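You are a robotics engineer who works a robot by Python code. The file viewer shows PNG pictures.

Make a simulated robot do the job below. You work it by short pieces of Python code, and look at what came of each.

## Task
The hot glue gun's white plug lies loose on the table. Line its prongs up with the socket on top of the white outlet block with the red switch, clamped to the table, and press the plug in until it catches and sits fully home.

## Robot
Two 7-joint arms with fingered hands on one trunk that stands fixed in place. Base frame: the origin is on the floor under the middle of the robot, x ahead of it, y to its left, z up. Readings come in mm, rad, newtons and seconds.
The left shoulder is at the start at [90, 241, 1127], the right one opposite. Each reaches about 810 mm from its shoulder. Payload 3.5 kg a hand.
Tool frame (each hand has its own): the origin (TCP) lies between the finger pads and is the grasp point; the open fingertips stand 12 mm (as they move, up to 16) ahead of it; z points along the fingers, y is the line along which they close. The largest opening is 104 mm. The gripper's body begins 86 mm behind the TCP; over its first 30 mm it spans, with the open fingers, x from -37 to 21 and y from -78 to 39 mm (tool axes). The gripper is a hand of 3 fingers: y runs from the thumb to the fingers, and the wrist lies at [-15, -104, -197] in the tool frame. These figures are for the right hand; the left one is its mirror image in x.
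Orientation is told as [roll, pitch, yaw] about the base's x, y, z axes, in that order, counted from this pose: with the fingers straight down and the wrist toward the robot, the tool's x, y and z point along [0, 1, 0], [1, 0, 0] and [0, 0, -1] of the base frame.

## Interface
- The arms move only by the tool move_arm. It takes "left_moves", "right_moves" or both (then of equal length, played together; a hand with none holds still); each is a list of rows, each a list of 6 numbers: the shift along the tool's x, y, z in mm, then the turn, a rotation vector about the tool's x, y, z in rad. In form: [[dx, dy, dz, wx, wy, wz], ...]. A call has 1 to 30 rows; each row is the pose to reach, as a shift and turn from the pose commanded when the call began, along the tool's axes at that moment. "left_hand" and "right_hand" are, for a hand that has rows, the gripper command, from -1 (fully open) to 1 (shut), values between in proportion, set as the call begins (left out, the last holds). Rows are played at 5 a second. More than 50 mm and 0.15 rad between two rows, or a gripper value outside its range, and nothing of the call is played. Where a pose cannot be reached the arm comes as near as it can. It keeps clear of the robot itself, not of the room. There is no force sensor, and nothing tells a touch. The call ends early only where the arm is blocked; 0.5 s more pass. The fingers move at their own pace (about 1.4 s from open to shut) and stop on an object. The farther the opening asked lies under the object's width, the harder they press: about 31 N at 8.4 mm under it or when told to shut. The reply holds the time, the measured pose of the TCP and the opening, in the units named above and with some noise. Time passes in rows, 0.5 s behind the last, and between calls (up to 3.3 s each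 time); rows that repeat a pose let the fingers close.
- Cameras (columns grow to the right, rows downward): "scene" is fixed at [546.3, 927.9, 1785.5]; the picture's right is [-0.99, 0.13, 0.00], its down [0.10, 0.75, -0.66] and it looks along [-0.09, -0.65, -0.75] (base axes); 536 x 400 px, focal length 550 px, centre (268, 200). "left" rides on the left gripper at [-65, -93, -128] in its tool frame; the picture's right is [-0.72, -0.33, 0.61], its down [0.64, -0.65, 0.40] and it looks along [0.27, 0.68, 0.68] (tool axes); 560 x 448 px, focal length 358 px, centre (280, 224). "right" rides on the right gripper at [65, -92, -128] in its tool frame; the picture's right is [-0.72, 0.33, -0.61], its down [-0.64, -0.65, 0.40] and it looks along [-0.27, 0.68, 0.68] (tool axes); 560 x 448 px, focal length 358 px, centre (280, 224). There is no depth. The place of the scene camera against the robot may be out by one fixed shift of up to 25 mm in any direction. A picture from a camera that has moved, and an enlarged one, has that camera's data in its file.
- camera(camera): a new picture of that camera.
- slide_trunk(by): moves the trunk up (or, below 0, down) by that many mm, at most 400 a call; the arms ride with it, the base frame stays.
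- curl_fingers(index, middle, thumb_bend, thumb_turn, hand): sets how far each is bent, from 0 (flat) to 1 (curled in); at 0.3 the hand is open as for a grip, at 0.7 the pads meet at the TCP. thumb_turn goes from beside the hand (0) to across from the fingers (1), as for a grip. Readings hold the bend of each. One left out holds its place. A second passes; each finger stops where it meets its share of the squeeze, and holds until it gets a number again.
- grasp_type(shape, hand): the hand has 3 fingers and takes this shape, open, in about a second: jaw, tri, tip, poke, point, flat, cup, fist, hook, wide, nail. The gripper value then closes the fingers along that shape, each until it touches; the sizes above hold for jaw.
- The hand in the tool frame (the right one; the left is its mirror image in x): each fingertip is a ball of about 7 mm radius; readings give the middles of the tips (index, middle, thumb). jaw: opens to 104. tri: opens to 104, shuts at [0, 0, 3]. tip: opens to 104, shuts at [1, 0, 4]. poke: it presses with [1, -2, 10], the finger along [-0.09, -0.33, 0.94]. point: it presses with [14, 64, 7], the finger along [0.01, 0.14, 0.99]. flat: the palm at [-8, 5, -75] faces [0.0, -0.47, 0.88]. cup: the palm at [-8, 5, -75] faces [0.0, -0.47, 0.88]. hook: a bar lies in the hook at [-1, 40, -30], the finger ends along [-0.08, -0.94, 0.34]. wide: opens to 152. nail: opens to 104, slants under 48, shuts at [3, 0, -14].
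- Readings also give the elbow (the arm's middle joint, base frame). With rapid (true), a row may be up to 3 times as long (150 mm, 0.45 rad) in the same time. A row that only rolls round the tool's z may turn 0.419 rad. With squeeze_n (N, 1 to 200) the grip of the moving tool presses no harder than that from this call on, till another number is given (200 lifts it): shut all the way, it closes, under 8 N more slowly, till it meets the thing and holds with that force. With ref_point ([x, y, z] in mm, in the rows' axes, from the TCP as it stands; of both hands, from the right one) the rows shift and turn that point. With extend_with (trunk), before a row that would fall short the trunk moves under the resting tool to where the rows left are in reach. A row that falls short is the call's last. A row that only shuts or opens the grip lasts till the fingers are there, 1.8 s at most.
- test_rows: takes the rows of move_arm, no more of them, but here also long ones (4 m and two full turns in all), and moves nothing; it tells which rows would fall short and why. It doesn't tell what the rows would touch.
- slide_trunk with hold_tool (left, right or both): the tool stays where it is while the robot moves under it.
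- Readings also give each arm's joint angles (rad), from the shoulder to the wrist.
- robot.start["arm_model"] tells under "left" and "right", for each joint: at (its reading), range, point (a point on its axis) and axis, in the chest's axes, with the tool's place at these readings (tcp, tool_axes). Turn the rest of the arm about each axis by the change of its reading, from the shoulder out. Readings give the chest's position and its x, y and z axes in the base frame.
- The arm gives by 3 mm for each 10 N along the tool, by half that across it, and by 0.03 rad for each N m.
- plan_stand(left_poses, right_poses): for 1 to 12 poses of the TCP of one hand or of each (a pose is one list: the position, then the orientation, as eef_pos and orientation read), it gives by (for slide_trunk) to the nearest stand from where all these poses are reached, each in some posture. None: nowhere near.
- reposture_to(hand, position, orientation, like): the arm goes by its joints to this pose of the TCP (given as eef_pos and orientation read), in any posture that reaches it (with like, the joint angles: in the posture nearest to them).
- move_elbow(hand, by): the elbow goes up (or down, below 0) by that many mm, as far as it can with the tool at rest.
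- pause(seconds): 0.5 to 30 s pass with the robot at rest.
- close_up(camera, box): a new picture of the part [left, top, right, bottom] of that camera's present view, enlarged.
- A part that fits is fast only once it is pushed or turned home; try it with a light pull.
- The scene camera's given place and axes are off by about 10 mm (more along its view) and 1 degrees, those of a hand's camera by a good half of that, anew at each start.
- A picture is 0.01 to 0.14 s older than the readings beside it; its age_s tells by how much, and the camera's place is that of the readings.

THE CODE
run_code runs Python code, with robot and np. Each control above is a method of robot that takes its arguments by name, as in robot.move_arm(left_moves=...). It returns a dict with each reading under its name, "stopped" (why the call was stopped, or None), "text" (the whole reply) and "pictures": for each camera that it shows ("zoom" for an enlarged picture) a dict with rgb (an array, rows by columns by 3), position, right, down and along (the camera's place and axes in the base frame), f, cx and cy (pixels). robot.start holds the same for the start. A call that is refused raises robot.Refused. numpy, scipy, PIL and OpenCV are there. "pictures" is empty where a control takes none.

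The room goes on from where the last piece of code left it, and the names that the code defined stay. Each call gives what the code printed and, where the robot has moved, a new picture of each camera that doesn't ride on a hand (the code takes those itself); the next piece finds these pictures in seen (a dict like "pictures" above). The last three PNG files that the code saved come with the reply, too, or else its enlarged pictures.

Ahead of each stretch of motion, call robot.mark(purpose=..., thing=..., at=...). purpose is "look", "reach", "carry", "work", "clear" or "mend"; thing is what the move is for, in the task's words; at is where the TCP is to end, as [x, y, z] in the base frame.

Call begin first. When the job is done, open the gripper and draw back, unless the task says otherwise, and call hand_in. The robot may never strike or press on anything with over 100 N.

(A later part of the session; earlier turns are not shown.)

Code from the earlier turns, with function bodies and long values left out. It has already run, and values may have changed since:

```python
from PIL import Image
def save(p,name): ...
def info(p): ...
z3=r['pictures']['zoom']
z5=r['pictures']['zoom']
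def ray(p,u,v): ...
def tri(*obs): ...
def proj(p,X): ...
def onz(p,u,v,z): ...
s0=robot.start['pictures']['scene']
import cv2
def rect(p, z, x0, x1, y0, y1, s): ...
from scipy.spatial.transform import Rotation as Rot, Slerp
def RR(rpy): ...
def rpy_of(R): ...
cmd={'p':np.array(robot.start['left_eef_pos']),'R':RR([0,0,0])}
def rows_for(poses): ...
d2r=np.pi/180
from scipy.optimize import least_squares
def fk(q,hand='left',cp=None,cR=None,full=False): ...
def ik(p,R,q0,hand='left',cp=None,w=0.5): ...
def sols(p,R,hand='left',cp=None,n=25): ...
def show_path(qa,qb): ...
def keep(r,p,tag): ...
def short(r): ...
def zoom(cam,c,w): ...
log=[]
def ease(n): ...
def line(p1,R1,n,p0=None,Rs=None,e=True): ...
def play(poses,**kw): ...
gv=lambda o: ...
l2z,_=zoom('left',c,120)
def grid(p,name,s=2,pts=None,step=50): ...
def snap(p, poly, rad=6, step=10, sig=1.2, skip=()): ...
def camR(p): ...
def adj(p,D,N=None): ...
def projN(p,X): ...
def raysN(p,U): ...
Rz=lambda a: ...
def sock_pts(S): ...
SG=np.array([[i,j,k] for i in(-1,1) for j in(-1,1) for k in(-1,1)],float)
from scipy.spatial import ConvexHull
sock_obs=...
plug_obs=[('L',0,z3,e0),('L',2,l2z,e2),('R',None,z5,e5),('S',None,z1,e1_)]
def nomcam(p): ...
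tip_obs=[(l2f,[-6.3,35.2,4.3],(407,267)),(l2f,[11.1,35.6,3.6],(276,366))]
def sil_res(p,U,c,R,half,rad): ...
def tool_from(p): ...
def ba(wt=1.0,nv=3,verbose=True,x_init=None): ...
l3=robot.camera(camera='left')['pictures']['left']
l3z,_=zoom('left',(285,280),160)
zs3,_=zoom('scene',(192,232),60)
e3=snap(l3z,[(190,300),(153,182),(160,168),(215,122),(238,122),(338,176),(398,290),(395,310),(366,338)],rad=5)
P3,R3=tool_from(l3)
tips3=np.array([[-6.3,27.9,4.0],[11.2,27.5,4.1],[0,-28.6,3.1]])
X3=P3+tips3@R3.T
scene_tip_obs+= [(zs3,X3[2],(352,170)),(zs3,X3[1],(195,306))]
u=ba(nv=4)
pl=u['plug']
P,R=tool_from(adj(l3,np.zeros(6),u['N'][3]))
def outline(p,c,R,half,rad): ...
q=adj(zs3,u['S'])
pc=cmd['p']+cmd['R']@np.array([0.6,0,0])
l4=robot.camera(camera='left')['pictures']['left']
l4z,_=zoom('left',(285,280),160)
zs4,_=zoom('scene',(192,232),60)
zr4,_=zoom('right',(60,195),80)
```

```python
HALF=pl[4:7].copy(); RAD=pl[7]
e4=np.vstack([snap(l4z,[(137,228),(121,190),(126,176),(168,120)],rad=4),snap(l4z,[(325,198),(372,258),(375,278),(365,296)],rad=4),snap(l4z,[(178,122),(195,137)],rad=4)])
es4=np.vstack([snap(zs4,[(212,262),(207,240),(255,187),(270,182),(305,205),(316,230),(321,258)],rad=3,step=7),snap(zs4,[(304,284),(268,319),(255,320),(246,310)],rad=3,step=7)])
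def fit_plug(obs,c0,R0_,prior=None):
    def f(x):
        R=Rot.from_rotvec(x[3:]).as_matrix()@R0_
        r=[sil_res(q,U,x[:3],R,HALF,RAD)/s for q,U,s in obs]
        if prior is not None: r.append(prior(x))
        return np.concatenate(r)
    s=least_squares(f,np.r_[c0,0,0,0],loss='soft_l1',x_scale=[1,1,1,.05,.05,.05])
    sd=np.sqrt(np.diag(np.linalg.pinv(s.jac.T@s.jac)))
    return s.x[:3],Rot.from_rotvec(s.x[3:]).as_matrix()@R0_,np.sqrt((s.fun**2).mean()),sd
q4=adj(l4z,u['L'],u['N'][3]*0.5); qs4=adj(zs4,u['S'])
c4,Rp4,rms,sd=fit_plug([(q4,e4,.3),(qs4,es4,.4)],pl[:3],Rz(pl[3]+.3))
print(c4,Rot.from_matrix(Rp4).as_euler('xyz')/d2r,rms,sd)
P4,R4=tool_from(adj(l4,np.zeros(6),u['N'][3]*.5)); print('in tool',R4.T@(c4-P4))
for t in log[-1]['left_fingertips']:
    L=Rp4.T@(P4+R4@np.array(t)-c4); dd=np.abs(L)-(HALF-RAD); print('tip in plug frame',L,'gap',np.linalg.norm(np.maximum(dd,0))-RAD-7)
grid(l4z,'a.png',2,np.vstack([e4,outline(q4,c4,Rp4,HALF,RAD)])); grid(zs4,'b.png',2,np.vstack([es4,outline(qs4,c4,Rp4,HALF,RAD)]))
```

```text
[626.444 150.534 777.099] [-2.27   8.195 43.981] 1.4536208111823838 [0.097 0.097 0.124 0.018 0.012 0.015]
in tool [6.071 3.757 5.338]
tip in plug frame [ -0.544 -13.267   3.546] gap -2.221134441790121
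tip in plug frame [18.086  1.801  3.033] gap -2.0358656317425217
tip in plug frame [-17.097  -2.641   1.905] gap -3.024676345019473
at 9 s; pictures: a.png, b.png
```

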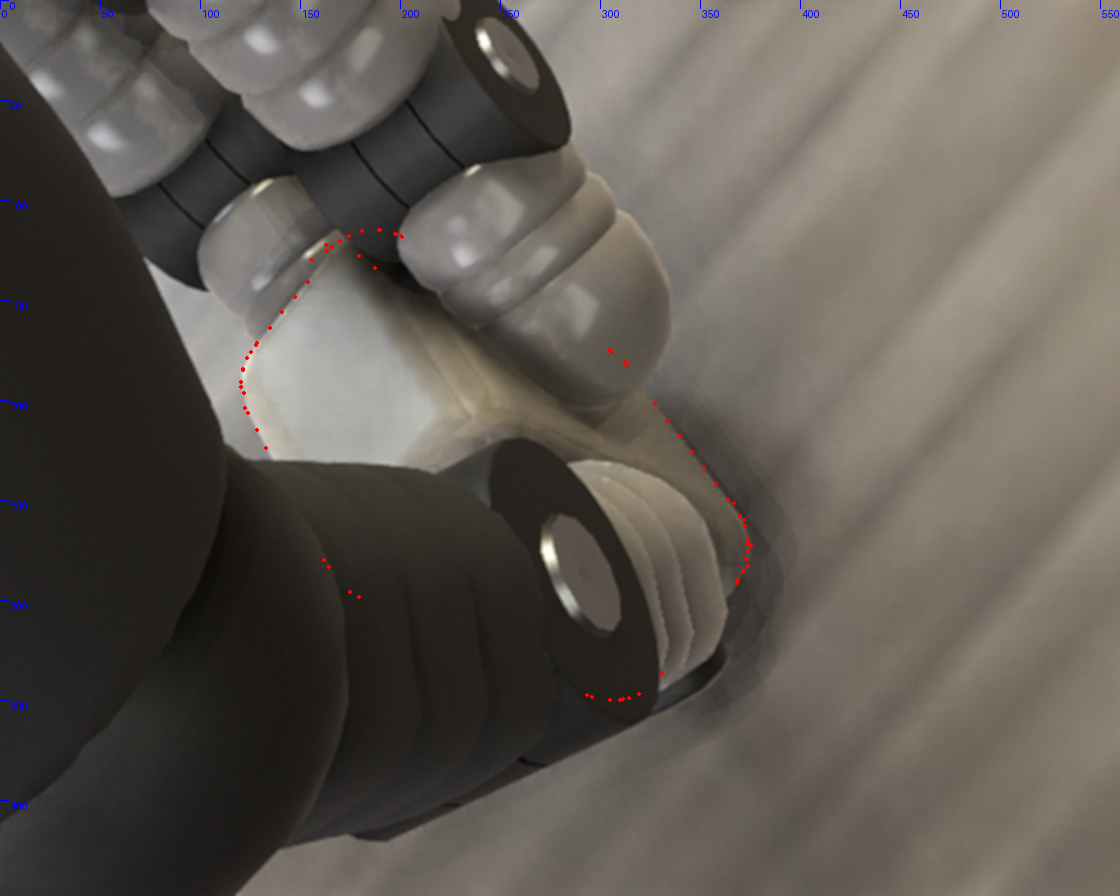

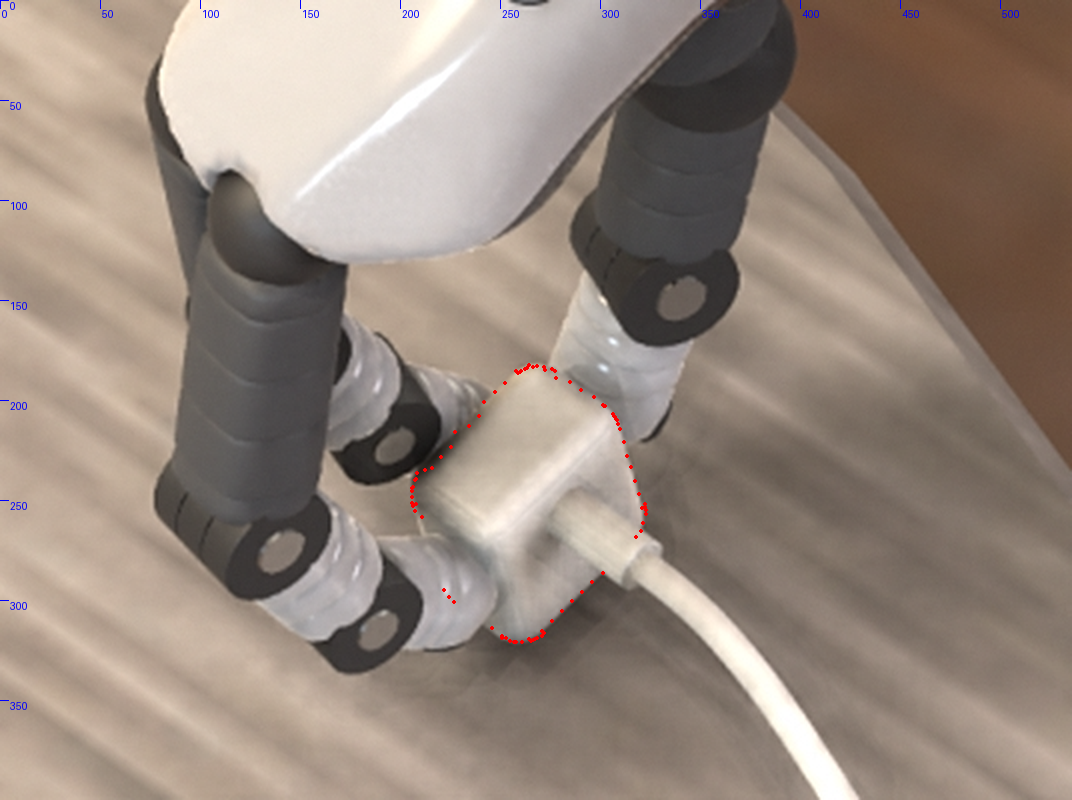

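```python
robot.mark(purpose='carry',thing="hot glue gun's white plug",at=[555,424,812])
r=play(line(cmd['p']+np.array([-4,6,70]),cmd['R'],6))
l5=robot.camera(camera='left')['pictures']['left']; print(tool_from(l5)[0],rpy_of(tool_from(l5)[1]))
l5z,_=zoom('left',(295,290),160); save(l5z,'a.png')
c=proj(adj(s0,u['S']),cmd['p']+[0,5,-10])
zs5,_=zoom('scene',c,60); save(zs5,'b.png')
r5=robot.camera(camera='right')['pictures']['right']; save(r5,'c.png')
```

```text
stopped None t 10.3 pos [621.7, 149.1, 853.5] ori [-0.002, -0.001, 0.543] open 16.2 tips [[-6.7, 6.7, 1.2], [13.5, 19.8, 5.2], [-1.0, -11.8, 2.4]] bend [0.71, 0.6, 0.64, 1.0] q [1.25, 0.346, -1.059, 1.513, 0.394, -1.742, 1.374] chest [70.9, -0.6, 1130.4]
cmd [622.358 149.376 852.839] [0.    0.    0.542]
[623.38  150.798 854.856] [0.001 0.    0.543]
at 10 s; pictures: scene, a.png, b.png, c.png
```

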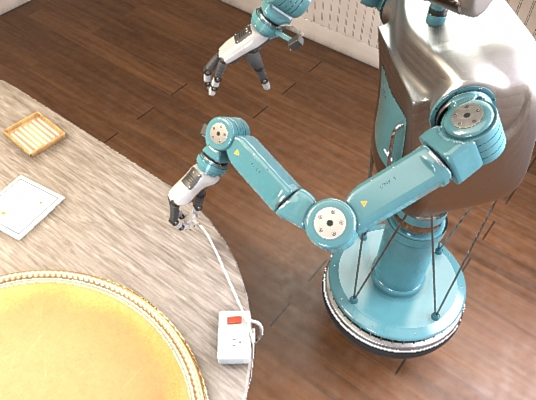

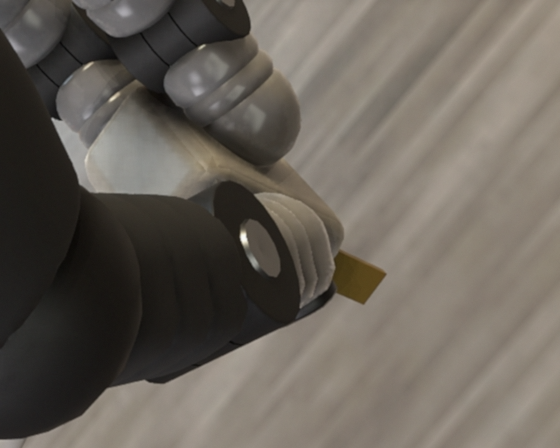

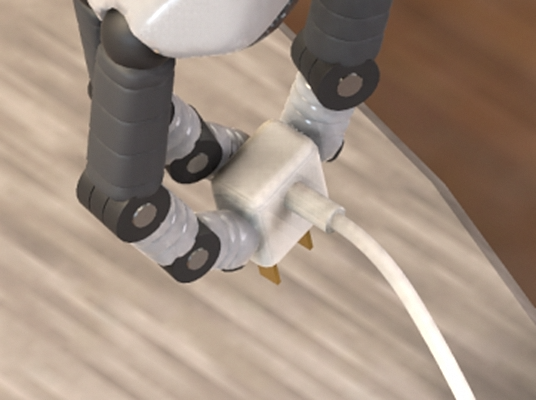

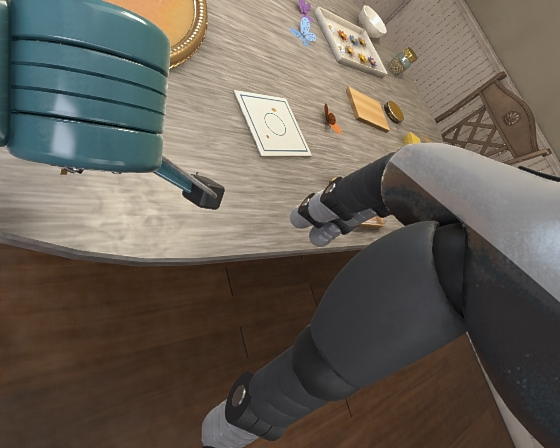

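```python
l5b,_=zoom('left',(312,298),60); grid(l5b,'a.png',2)
grid(zs5,'b.png',2)
zr5,_=zoom('right',(70,170),60); grid(zr5,'c.png',2)
```

```text
at 10 s; pictures: a.png, b.png, c.png
```

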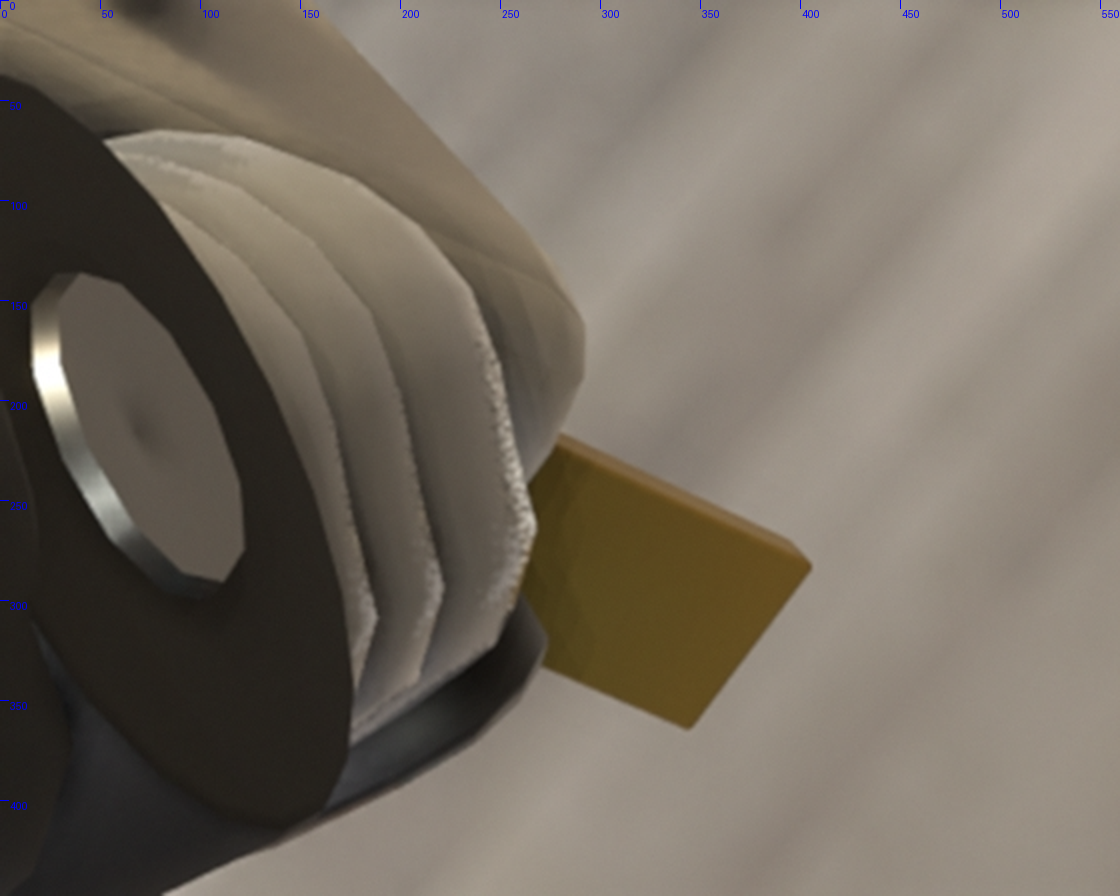

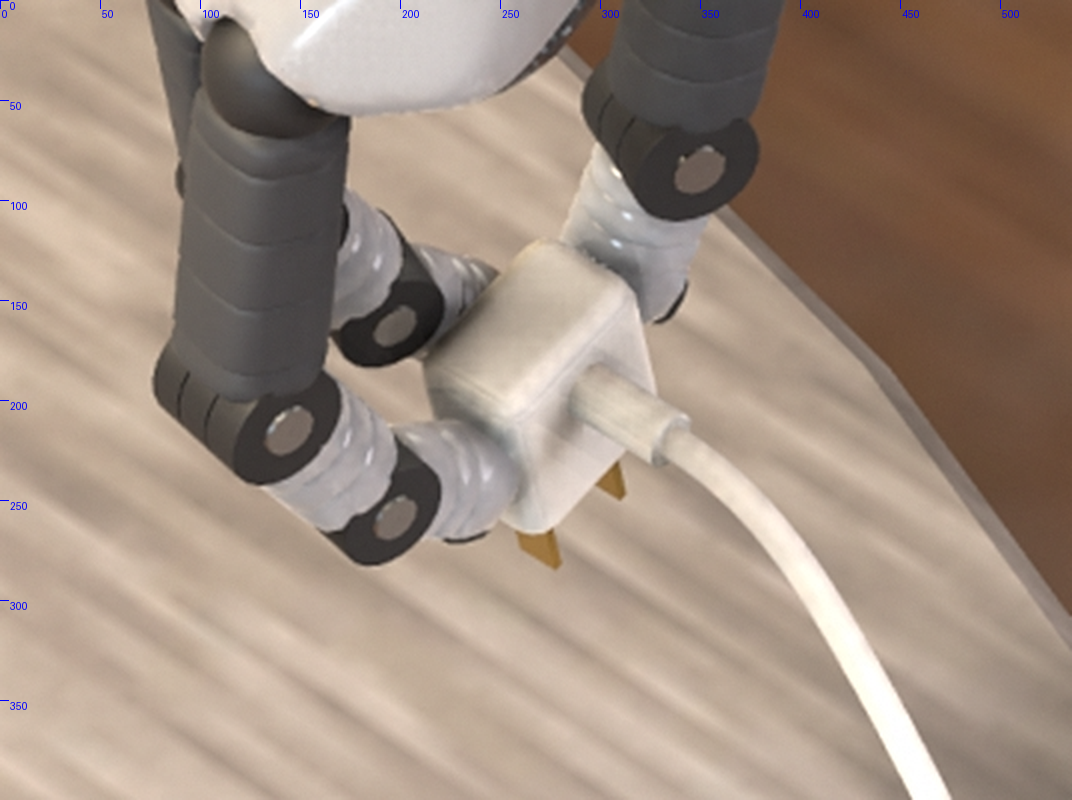

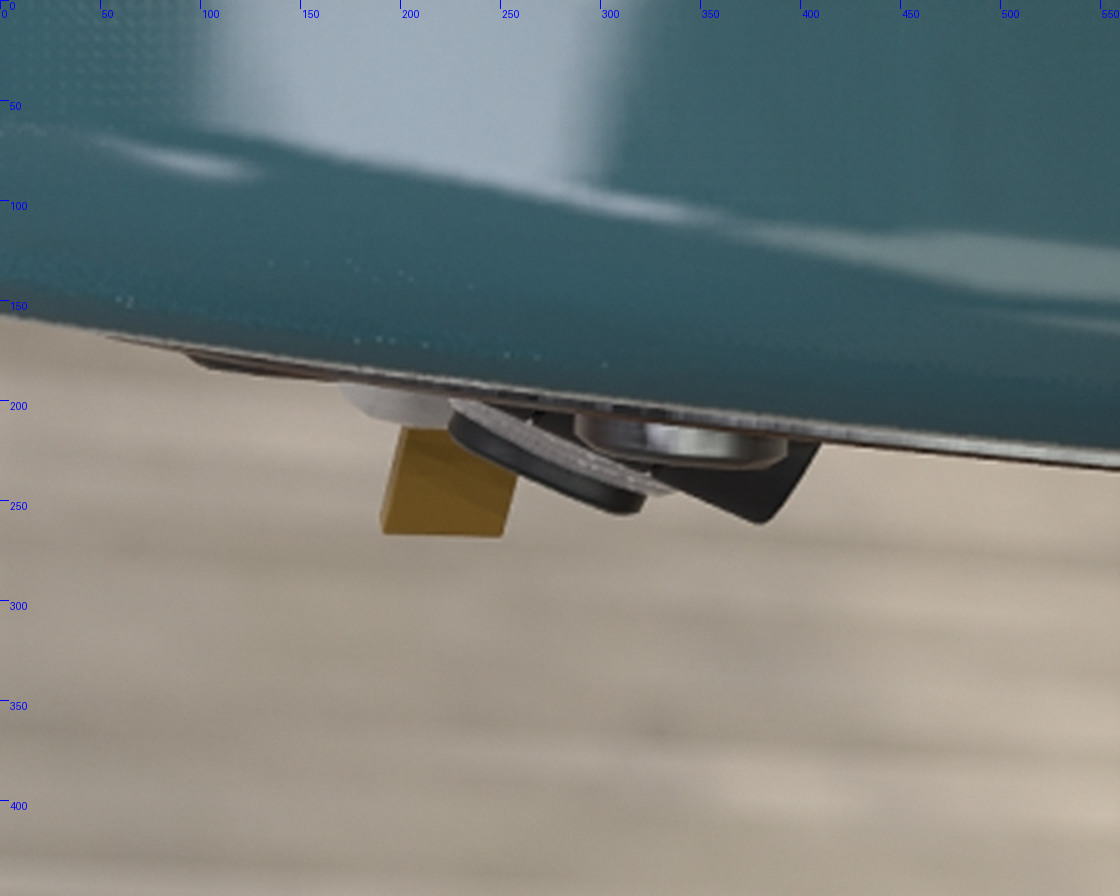

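```python
e5a=np.vstack([snap(l5z,[(97,190),(85,162),(88,150),(128,88)],rad=4,step=7)])
e5b=snap(l5b,[(165,17),(260,112),(290,158),(292,185),(282,212)],rad=5,step=12)
es5=np.vstack([snap(zs5,[(217,205),(212,183)],rad=3,step=7),snap(zs5,[(251,136),(266,121),(279,121)],rad=3,step=7),snap(zs5,[(321,163),(328,196)],rad=3,step=7),snap(zs5,[(311,228),(277,263),(265,266),(254,261)],rad=3,step=7)])
def bl(B,sx,face,sy,s=1.0):
    L,w,t=B[:3]; return np.array([sx*(6.35+face*t/2),sy*w/2,-HALF[2]-L*s])
def line_res(q,A,Bp,U):
    a,b=projN(q,np.array([A,Bp])); t=(b-a)/np.linalg.norm(b-a); return (np.array(U,float)-a)@np.array([-t[1],t[0]])
def f5(x,parts=False):
    c=x[:3]; R=Rot.from_rotvec(x[3:6]).as_matrix()@Rp4; B=x[6:9]; N=x[9:15]; W=lambda *a: c+R@bl(B,*a)
    ql=adj(l5b,u['L'],N); qz=adj(l5z,u['L'],N); qs=adj(zs5,u['S']); qr=adj(zr5,u['R']+np.r_[x[15:17],0,0,0,0])
    res=dict(
     a=sil_res(qz,e5a,c,R,HALF,RAD)/.3,b=sil_res(ql,e5b,c,R,HALF,RAD)/.3,s=sil_res(qs,es5,c,R,HALF,RAD)/.3,
     bl=(projN(ql,[W(-1,1,-1),W(-1,1,1),W(-1,-1,-1)])-[(406.5,283),(344.5,365.5),(395,269)]).ravel()/1.0,
     ll=np.r_[line_res(ql,W(-1,1,-1,0),W(-1,1,-1),[(279,222)]),line_res(ql,W(-1,1,1,0),W(-1,1,1),[(271,332)]),line_res(ql,W(-1,-1,-1,0),W(-1,-1,-1),[(281,216)])]/1.0,
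     br=(projN(qr,[W(-1,1,1),W(-1,1,-1)])-[(191.5,266.5),(251,268.5)]).ravel()/1.0,
     lr=np.r_[line_res(qr,W(-1,1,1,0),W(-1,1,1),[(202,214)]),line_res(qr,W(-1,1,-1,0),W(-1,1,-1),[(259,238)])]/1.0,
     bs=(projN(qs,[W(1,1,1),W(1,1,-1),W(-1,-1,1)])-[(277.5,285),(261,273.5),(310.5,250.5)]).ravel()/1.0,
     pr=np.r_[(B-[16,6.35,1.5])/[2,.5,.3],N[:3]/1.0,N[3:]/.003,x[15:17]/1.0])
    return res if parts else np.concatenate(list(res.values()))
s=least_squares(f5,np.r_[c4+[-4,6,71],0,0,0,16,6.35,1.5,np.zeros(8)],loss='soft_l1',x_scale='jac'); x=s.x
print(x,np.sqrt(np.diag(np.linalg.inv(s.jac.T@s.jac)))); print({k:v.round(1) for k,v in f5(x,True).items()})
c5=x[:3]; Rp5=Rot.from_rotvec(x[3:6]).as_matrix()@Rp4; BL=x[6:9]; N5=x[9:15]
print(Rot.from_matrix(Rp5).as_euler('xyz')/d2r)
P5,R5=tool_from(adj(l5,np.zeros(6),N5)); cT=R5.T@(c5-P5); RT=R5.T@Rp5; print('in tool',cT,RT)
for t in log[-1]['left_fingertips']:
    L=RT.T@(np.array(t)-cT); dd=np.abs(L)-(HALF-RAD); print('tip in plug frame',L,'gap',np.linalg.norm(np.maximum(dd,0))-RAD-7)
S=u['sock']; Rs=Rz(S[3]+np.pi/2)
def tool_for(h,dxy=(0,0),dyaw=0):
    # h: height of the plug's underside over the socket plate
    Rp=Rz(dyaw)@Rs; c=S[:3]+Rs@np.r_[dxy,0]+[0,0,HALF[2]+h]; R=Rp@RT.T; return c-R@cT,R
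for h in (40,0): 
    p,R=tool_for(h); print(h,p,rpy_of(R))
```

```text
[622.292 156.583 848.216   0.034  -0.034   0.054  15.749   5.878   1.237
  -0.846  -0.78   -0.865  -0.003  -0.      0.001  -0.669  -0.795] [0.116 0.707 0.87  0.006 0.005 0.009 0.198 0.057 0.088 0.553 0.845 0.953
 0.004 0.003 0.003 0.514 0.905]
{'a': array([ 0.1, -0. , -0.2, -0.2, -0.1, -0.2, -0.2, -0.2, -0.1, -0.1, -0.1,
       -0.4, -0.3, -0.4,  2.7,  2.3,  3.4]), 'b': array([-0.2, -0.3, -0.2, -0.2, -0.1, -0.2, -0.2, -0.1, -0.1, -0.1, -0.2,
       -0.2, -0.5, -0.6, -0.2,  0.5,  0.7,  0.5,  0.4,  0.1]), 's': array([-1.3, -1.1, -1. , -0.1,  1. ,  0.7, -0.7, -2.2, -0.1, -0.3, -0.2,
       -0.3, -0.4,  0.1,  0.2,  0. ,  0.1, -0.1, -0. , -0.2, -0. ,  0.2,
       -0.5, -0.1]), 'bl': array([ 0.5, -0.9,  0.1, -0.3, -0.1, -0.1]), 'll': array([-0.8, -1.4,  0. ]), 'br': array([-0.2,  0.1, -0.1, -0.3]), 'lr': array([ 1.2, -0.6]), 'bs': array([ 0.9,  0.2, -0.6,  0.4,  0.2, -0.6]), 'pr': array([-0.1, -0.9, -0.9, -0.8, -0.8, -0.9, -0.9, -0. ,  0.2, -0.7, -0.8])}
[-2.276  5.422 47.053]
in tool [5.988 3.398 5.495] [[ 0.273  0.96   0.063]
 [ 0.957 -0.278  0.078]
 [ 0.093  0.039 -0.995]]
tip in plug frame [ -0.704 -13.263   3.734] gap -2.2253995396860953
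tip in plug frame [17.73   2.643  2.053] gap -2.391617427296926
tip in plug frame [-16.748  -2.606   1.448] gap -3.373876953588799
40 [557.641 421.203 850.052] [ 0.063 -0.079  1.177]
0 [557.641 421.203 810.052] [ 0.063 -0.079  1.177]
at 10 s; pictures: none, as the robot has not moved
```

```python
pe,Re=tool_for(36); p0=cmd['p'].copy(); Rs0=cmd['R']; w=Rot.from_matrix(Rs0.T@Re).as_rotvec()
ctrl=np.array([520,270,880.]); poses=[]
for s_ in ease(13):
    pp=(1-s_)**2*p0+2*s_*(1-s_)*ctrl+s_**2*pe; sr=1-(1-s_)**1.6
    poses.append((pp,Rs0@Rot.from_rotvec(w*sr).as_matrix()))
t=robot.test_rows(left_moves=rows_for(poses+[tool_for(-5)]))['text']; print(t)
assert 'every row' in t
robot.mark(purpose='carry',thing="hot glue gun's white plug",at=[float(v) for v in tool_for(16)[0]])
r=play(poses)
l6=robot.camera(camera='left')['pictures']['left']; print(tool_from(l6)[0],rpy_of(tool_from(l6)[1])); save(l6,'a.png')
l6z,_=zoom('left',(315,305),160); save(l6z,'b.png')
c=proj(adj(s0,u['S']),S[:3]+[0,0,25])
zs6,_=zoom('scene',c,70); save(zs6,'c.png')
```

```text
every row is in reach
left fingertips at the last pose, as now bent (base frame): [[566.0, 426.0, 804.0], [553.0, 445.0, 802.0], [553.0, 410.0, 802.0]]
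stopped None t 13.3 pos [557.2, 421.4, 845.8] ori [0.066, -0.079, 1.173] open 17.1 tips [[-5.9, 8.3, 1.8], [12.4, 19.7, 3.1], [-2.3, -13.2, 2.2]] bend [0.71, 0.61, 0.64, 1.0] q [1.197, 0.899, -1.07, 1.658, 0.522, -1.843, 1.689] chest [70.9, -0.7, 1130.5]
cmd [557.641 421.203 846.052] [ 0.063 -0.079  1.177]
[557.642 422.269 847.458] [ 0.066 -0.079  1.171]
at 14 s; pictures: scene, a.png, b.png, c.png
```

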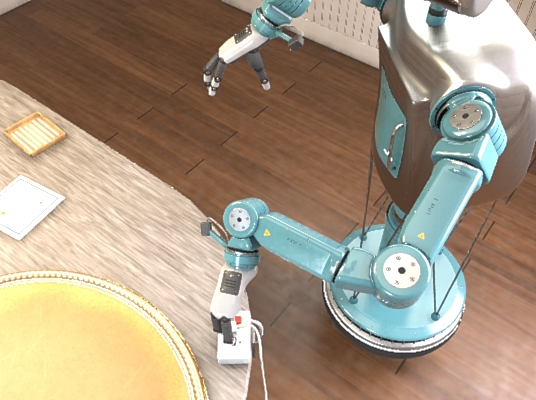

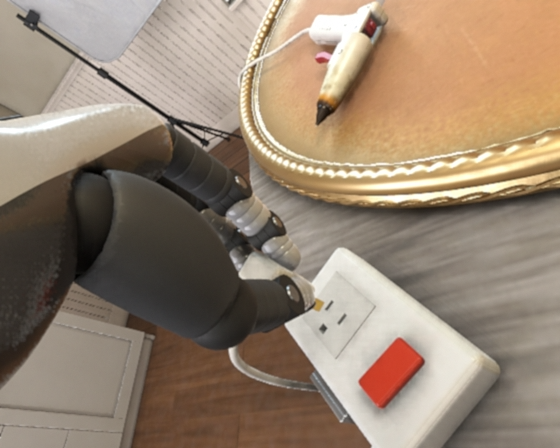

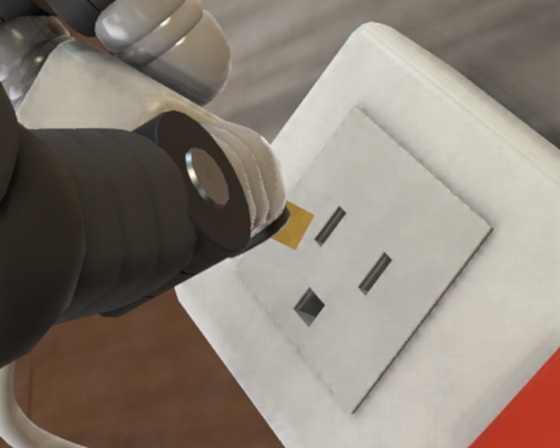

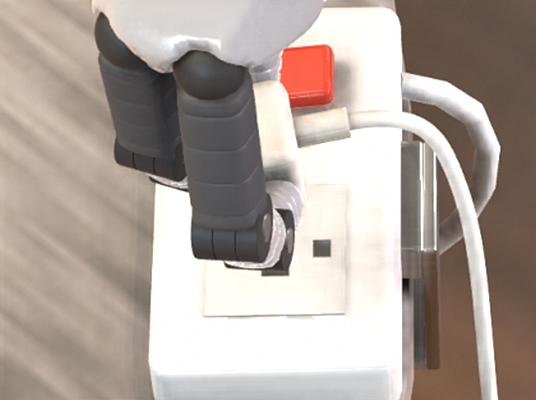

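```python
l6a,_=zoom('left',(278,278),100); grid(l6a,'a.png',2)
l6b,_=zoom('left',(335,314),100); grid(l6b,'b.png',2)
zs6b,_=zoom('scene',c+[3,-6],44); grid(zs6b,'c.png',2)
```

```text
at 15 s; pictures: a.png, b.png, c.png
```

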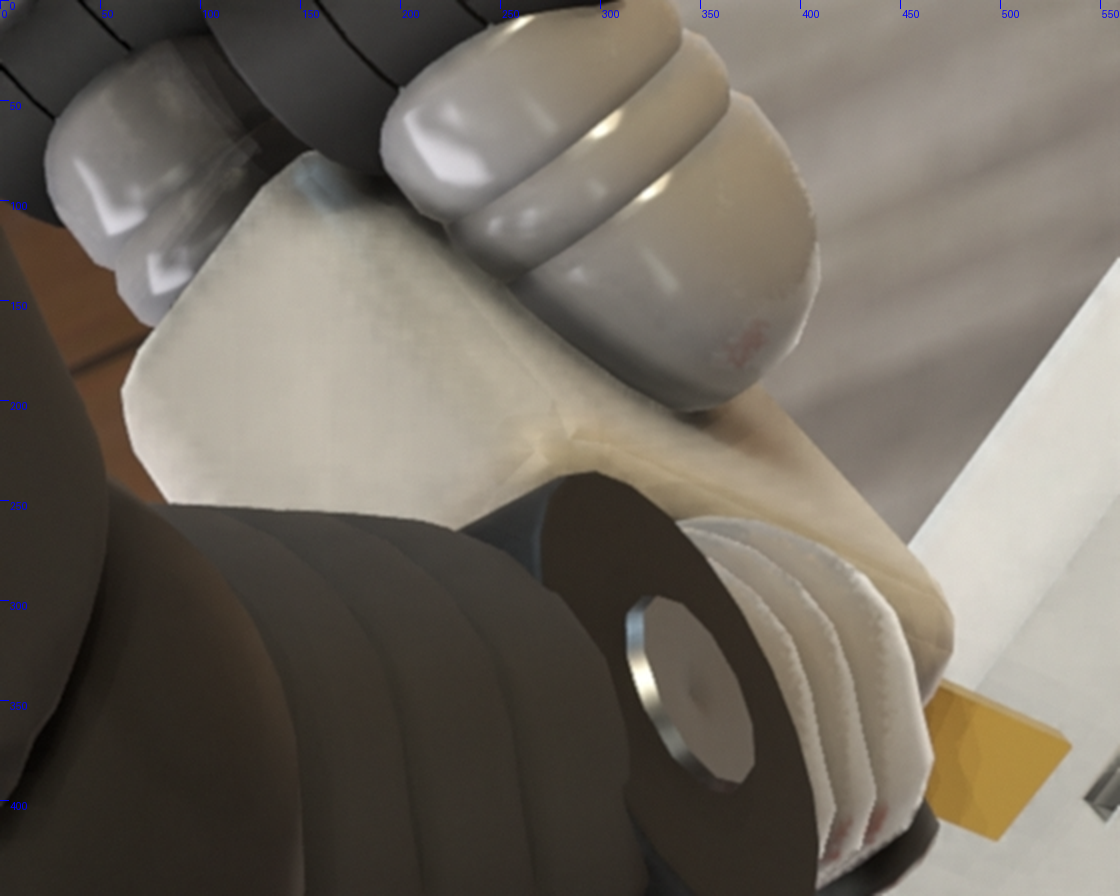

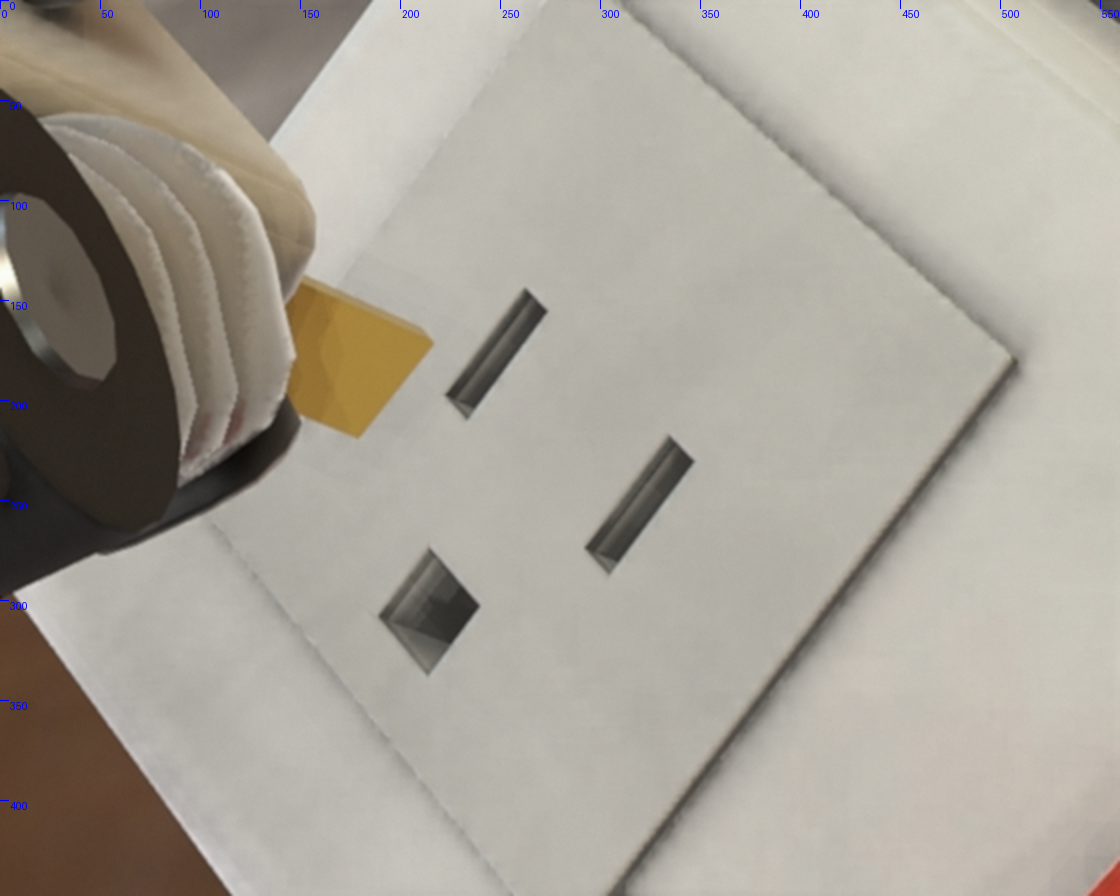

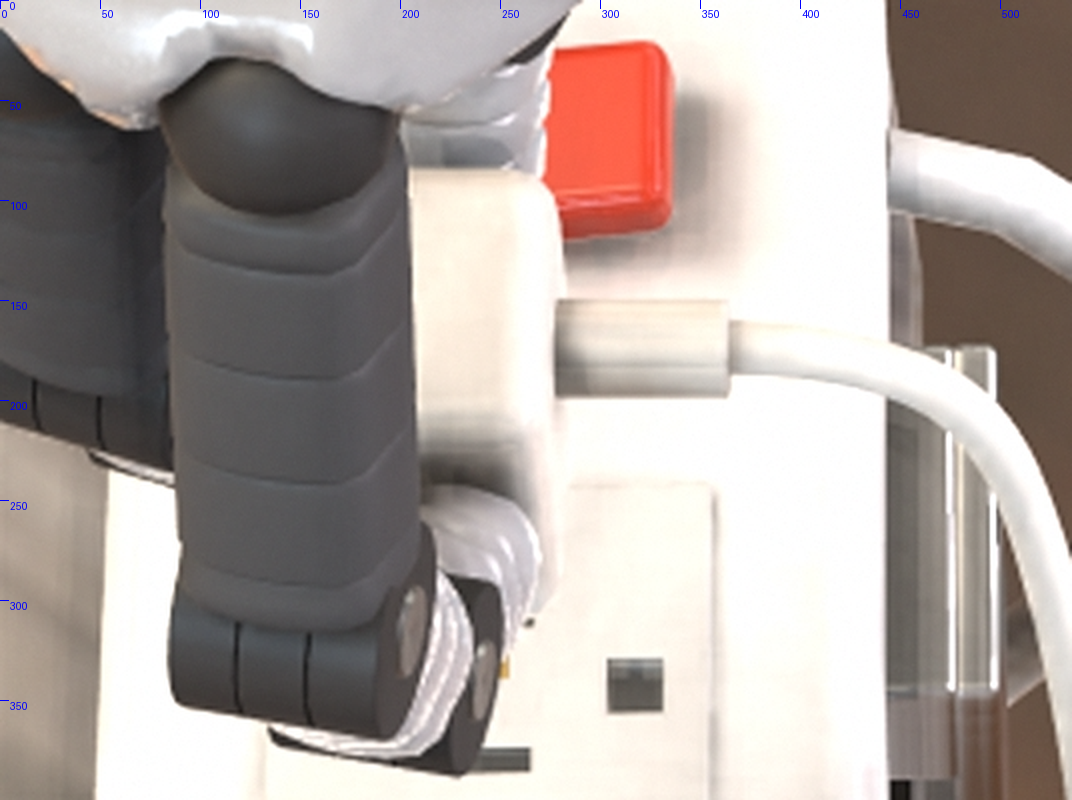

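```python
def blade_corners(p):
    im=np.asarray(p['rgb']).astype(np.float32); R_,G_,B_=im[...,0],im[...,1],im[...,2]
    m=((R_-B_)/(R_+1)>0.5)&(G_/(R_+1)>0.68)&(R_>70)
    n,lab,st,_=cv2.connectedComponentsWithStats(m.astype(np.uint8)); 
    k=1+np.argmax(st[1:,4]); ys,xs=np.nonzero(lab==k)
    i=np.argmax(xs); j=np.argmax(ys+0.2*xs)
    return (int(xs[i]),int(ys[i])),(int(xs[j]),int(ys[j]))
print('l6b',blade_corners(l6b))
ims=[]
for i in range(6):
    a,_=zoom('left',(335,314),100); b,_=zoom('scene',c+[3,-6],44)
    print(blade_corners(a),tool_from(a)[0]); ims.append(np.vstack([a['rgb'][:300,:360],b['rgb'][50:350,100:460]]))
Image.fromarray(np.hstack(ims[::2]+ims[-1:])).save('a.png')
```

```text
l6b ((214, 170), (178, 217))
((214, 170), (178, 217)) [557.551 422.16  847.352]
((214, 170), (178, 217)) [557.551 422.16  847.352]
((214, 170), (178, 217)) [557.551 422.16  847.352]
((214, 170), (178, 217)) [557.551 422.16  847.352]
((214, 170), (178, 217)) [557.551 422.16  847.352]
((214, 170), (178, 217)) [557.551 422.16  847.352]
at 15 s; pictures: a.png
```

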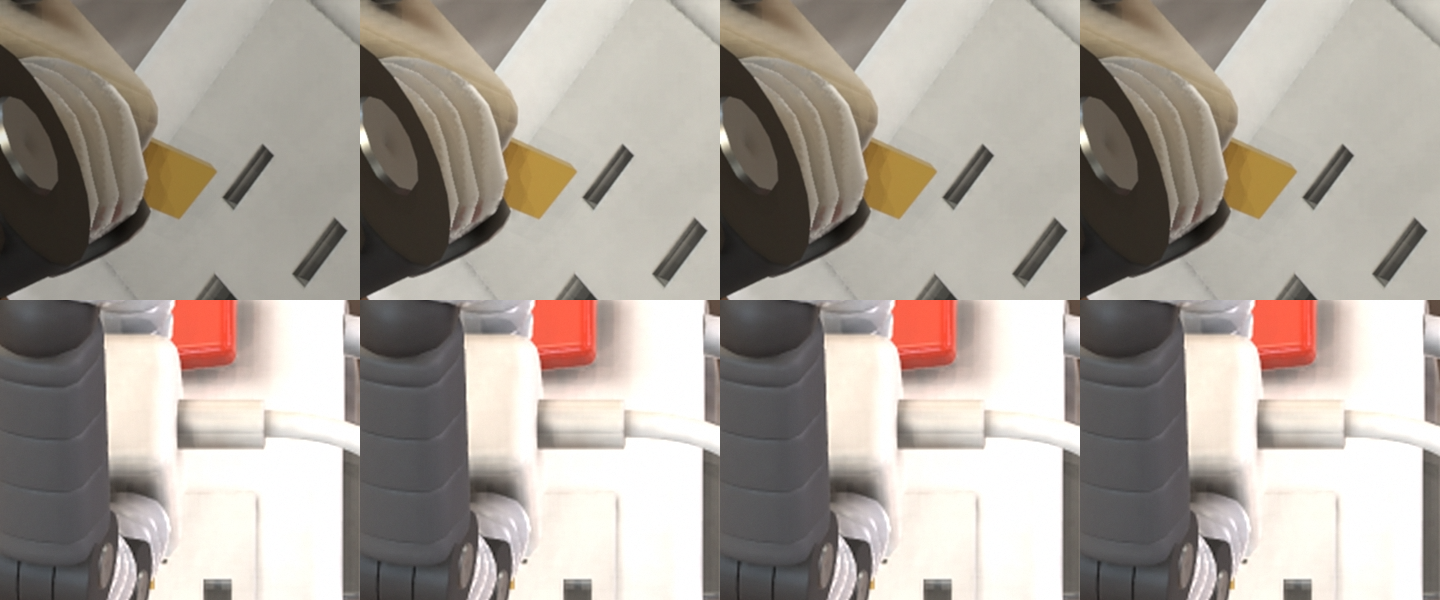

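```python
slotA=np.array([(262.5,144),(274,155.5),(234,210),(222.5,197.5)]); slotB=np.array([(334.5,217),(347.5,231),(304,288),(292.5,274)]); gnd=np.array([(214.5,273),(240.5,303),(214,338),(189,308)])
def xdiag(Q):
    h=np.c_[Q,np.ones(4)]; v=np.cross(np.cross(h[0],h[2]),np.cross(h[1],h[3])); return tuple(v[:2]/v[2])
sock_obs.append(('L',4,l6b,[None,(506.5,178.5),None,None,xdiag(slotA),xdiag(slotB),xdiag(gnd)]))
sock_obs.append(('L',4,l6z,[(357,107),(492,228),(352,411),None,None,None,None]))
sock_obs.append(('S',None,zs6b,[None]*6+[(317.5,342.5)]))
u=ba(nv=5); S=u['sock']; Rs=Rz(S[3]+np.pi/2)
q=adj(l6b,u['L'],u['N'][4])
for Q in (slotA,slotB,gnd): print(np.array([Rs.T@(onz(q,a,b,S[2])-S[:3]) for a,b in Q])[:,:2].round(2).tolist())
```

```text
L [ 2.447  7.94   1.434 -0.003 -0.005 -0.004] [0.965 0.904 1.199 0.004 0.004 0.003]
R [ 0.979 -2.155 -3.108  0.005 -0.004  0.002] [3.18  4.182 3.217 0.009 0.007 0.008]
S [-5.858 -1.384 -3.302 -0.002 -0.002 -0.007] [9.156 9.24  5.352 0.007 0.007 0.007]
sock [552.252 427.348 791.083  -0.11   17.802  17.848  17.856   6.387  11.935] [0.89  0.698 1.215 0.005 0.117 0.139 0.134 0.138 0.154]
plug [625.511 144.82  775.815   0.542  13.146   8.51   14.825   4.27 ] [0.645 0.769 0.949 0.008 0.117 0.083 0.164 0.299]
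N [[-0.258  0.073  0.086  0.     0.    -0.   ]
 [ 0.477 -0.006  0.105 -0.    -0.002 -0.002]
 [-0.374  0.377  0.231  0.001  0.     0.002]
 [ 0.771  0.117 -0.422  0.     0.    -0.001]
 [ 0.217 -0.687 -0.11  -0.001 -0.001  0.   ]] 
{'sockL0': 0.55, 'sockL1': 0.38, 'sockL2': 0.8, 'sockSNone': 0.01, 'sockL4': 0.28, 'plugL0': 0.59, 'plugL2': 0.27, 'plugRNone': 0.32, 'plugSNone': 0.15, 'plugL3': 0.41, 'tips': 0.38, 'stips': 0.65, 'prior': 0.42}
[[7.89, -3.33], [5.78, -3.35], [5.71, 3.81], [7.9, 3.82]]
[[-4.85, -3.4], [-7.08, -3.36], [-7.03, 3.9], [-4.94, 3.8]]
[[2.86, 9.92], [-2.01, 9.91], [-1.99, 14.49], [2.79, 14.5]]
at 15 s; pictures: none, as the robot has not moved
```

```python
e6a=np.vstack([snap(l6a,[(82,249),(64,220),(61,195),(70,170),(130,94),(150,77)],rad=4,step=10),snap(l6a,[(386,197),(462,285),(476,310),(476,328),(468,345)],rad=4,step=10)])
es6=np.vstack([snap(zs6b,[(210,84),(255,85),(272,93),(281,115)],rad=3,step=8),snap(zs6b,[(283,240),(282,280),(272,305)],rad=3,step=8)])
def fit_state(N,ql,qa,qs,ea,es,blc,blines,sleeve,sc_blade,c0,Rinit,tips=None,verbose=True):
    def f(x,parts=False):
        c=x[:3]; R=Rot.from_rotvec(x[3:6]).as_matrix()@Rinit; W=lambda *a: c+R@bl(BL,*a)
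        res=dict(a=sil_res(qa,ea,c,R,HALF,RAD)/.25,
          bl=(projN(ql,[W(-1,1,-1),W(-1,1,1),W(-1,-1,-1)][:len(blc)])-blc).ravel()/(ql['f']/2500),
          ll=np.r_[line_res(ql,W(-1,1,1,0),W(-1,1,1),blines[0]),line_res(ql,W(-1,-1,-1,0),W(-1,-1,-1),blines[1])]/(ql['f']/2500))
        if es is not None: res['s']=sil_res(qs,es,c,R,HALF,RAD)/.4
        if sleeve is not None:
            A=c+R@[0,HALF[1],x[6]]; B=c+R@[0,HALF[1]+x[7],x[6]]
            res['sl']=np.r_[line_res(qs,A,B,[sleeve[0]]),(projN(qs,B)[0]-sleeve[1])]/1.0
        if sc_blade is not None: res['sb']=(projN(qs,W(1,1,1))[0]-sc_blade)/2
        res['pr']=np.r_[(x[6]-SL[0])/SLs,(x[7]-SL[1])/SLs]
        return res if parts else np.concatenate(list(res.values()))
    s=least_squares(f,np.r_[c0,0,0,0,SL],loss='soft_l1',x_scale='jac'); x=s.x
    R=Rot.from_rotvec(x[3:6]).as_matrix()@Rinit
    if verbose: print(x,np.sqrt(np.diag(np.linalg.inv(s.jac.T@s.jac)))); print({k:v.round(1) for k,v in f(x,True).items()})
    return x[:3],R
# sleeve from the first views
pl=u['plug']; 
Bend=tri((adj(z5,u['R']),127.5,155),(adj(z3,u['L'],u['N'][0]),197,313),(adj(l2z,u['L'],u['N'][2]),83,243),(adj(zs3,u['S']),312,277)); print(Bend,Rz(pl[3]).T@(Bend[0]-pl[:3]))
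bb=Rz(pl[3]).T@(Bend[0]-pl[:3]); SL=np.array([bb[2],bb[1]-HALF[1]]); SLs=0.4
N6=u['N'][4]; P6,R6=tool_from(adj(l6b,np.zeros(6),N6))
c6,Rp6=fit_state(N6,adj(l6b,u['L'],N6),adj(l6a,u['L'],N6),adj(zs6b,u['S']),e6a,es6,np.array([(217,171.5),(179,219),(210.5,164)]),[[(150,207.5)],[(152,138)]],[(278,174),(364,174.5)],(254.5,339),P6+R6@cT,R6@RT)
def report(c,R,P,Rt):
    print('tilt/yaw vs socket deg',Rot.from_matrix(Rs.T@R).as_rotvec()/d2r)
    for sx in(-1,1): print('prong tip',sx,Rs.T@(c+R@[sx*6.35,0,-HALF[2]-BL[0]]-S[:3]))
    print('underside',Rs.T@(c+R@[0,0,-HALF[2]]-S[:3]))
    print('in tool',Rt.T@(c-P),'turned vs lift',Rot.from_matrix(RT.T@Rt.T@R).as_rotvec()/d2r)
report(c6,Rp6,P6,R6)
grid(l6a,'a.png',2,np.vstack([e6a,outline(adj(l6a,u['L'],N6),c6,Rp6,HALF,RAD)])); grid(zs6b,'b.png',2,np.vstack([es6,outline(adj(zs6b,u['S']),c6,Rp6,HALF,RAD)]))
```

```text
(array([614.137, 163.782, 782.643]), [0.2, 0.2, 0.2, 0.2]) [ 0.043 22.113  6.828]
[552.731 427.508 841.463   0.035   0.007  -0.018   6.822  13.296] [0.076 0.102 0.097 0.004 0.003 0.008 0.302 0.181]
{'a': array([ 1.2,  1.3,  1.3,  0.8,  0.9,  1.2,  0.8,  0.5,  0.4,  0.3,  0.2,
       -0. ,  1.2,  0.1,  0. , -0.1,  0. ,  0. , -0. , -0.2, -0.4,  0.2,
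       -0. ,  0.1,  0.1,  0.2,  0.2,  0.2,  0.2,  0.2,  0.2,  0.2,  0.1,
        0.1, -0. ,  0.6,  1.6,  1.8,  1.8,  1.5,  0.7]), 'bl': array([ 0.1,  0.1,  0.3,  0.9, -0.8, -0.7]), 'll': array([0.2, 1.4]), 's': array([-0.2, -0.5, -0.6, -0.2, -0.2,  0.4, -0.6, -0.3, -0.2, -0.4, -0.1,
        0.2, -0.5, -0.4, -0.2, -0. , -1.4, -1.8, -0.2]), 'sl': array([-0.2,  0.3, -0.2]), 'sb': array([-0.4, -2.8]), 'pr': array([-0. , -0.8])}
tilt/yaw vs socket deg [ 0.648 -1.993 -1.374]
prong tip -1 [-5.066  0.026 19.645]
prong tip 1 [ 7.622 -0.28  20.085]
underside [ 0.728 -0.298 35.603]
in tool [6.733 3.253 6.322] turned vs lift [ 0.607 -1.94  -1.022]
at 15 s; pictures: a.png, b.png
```

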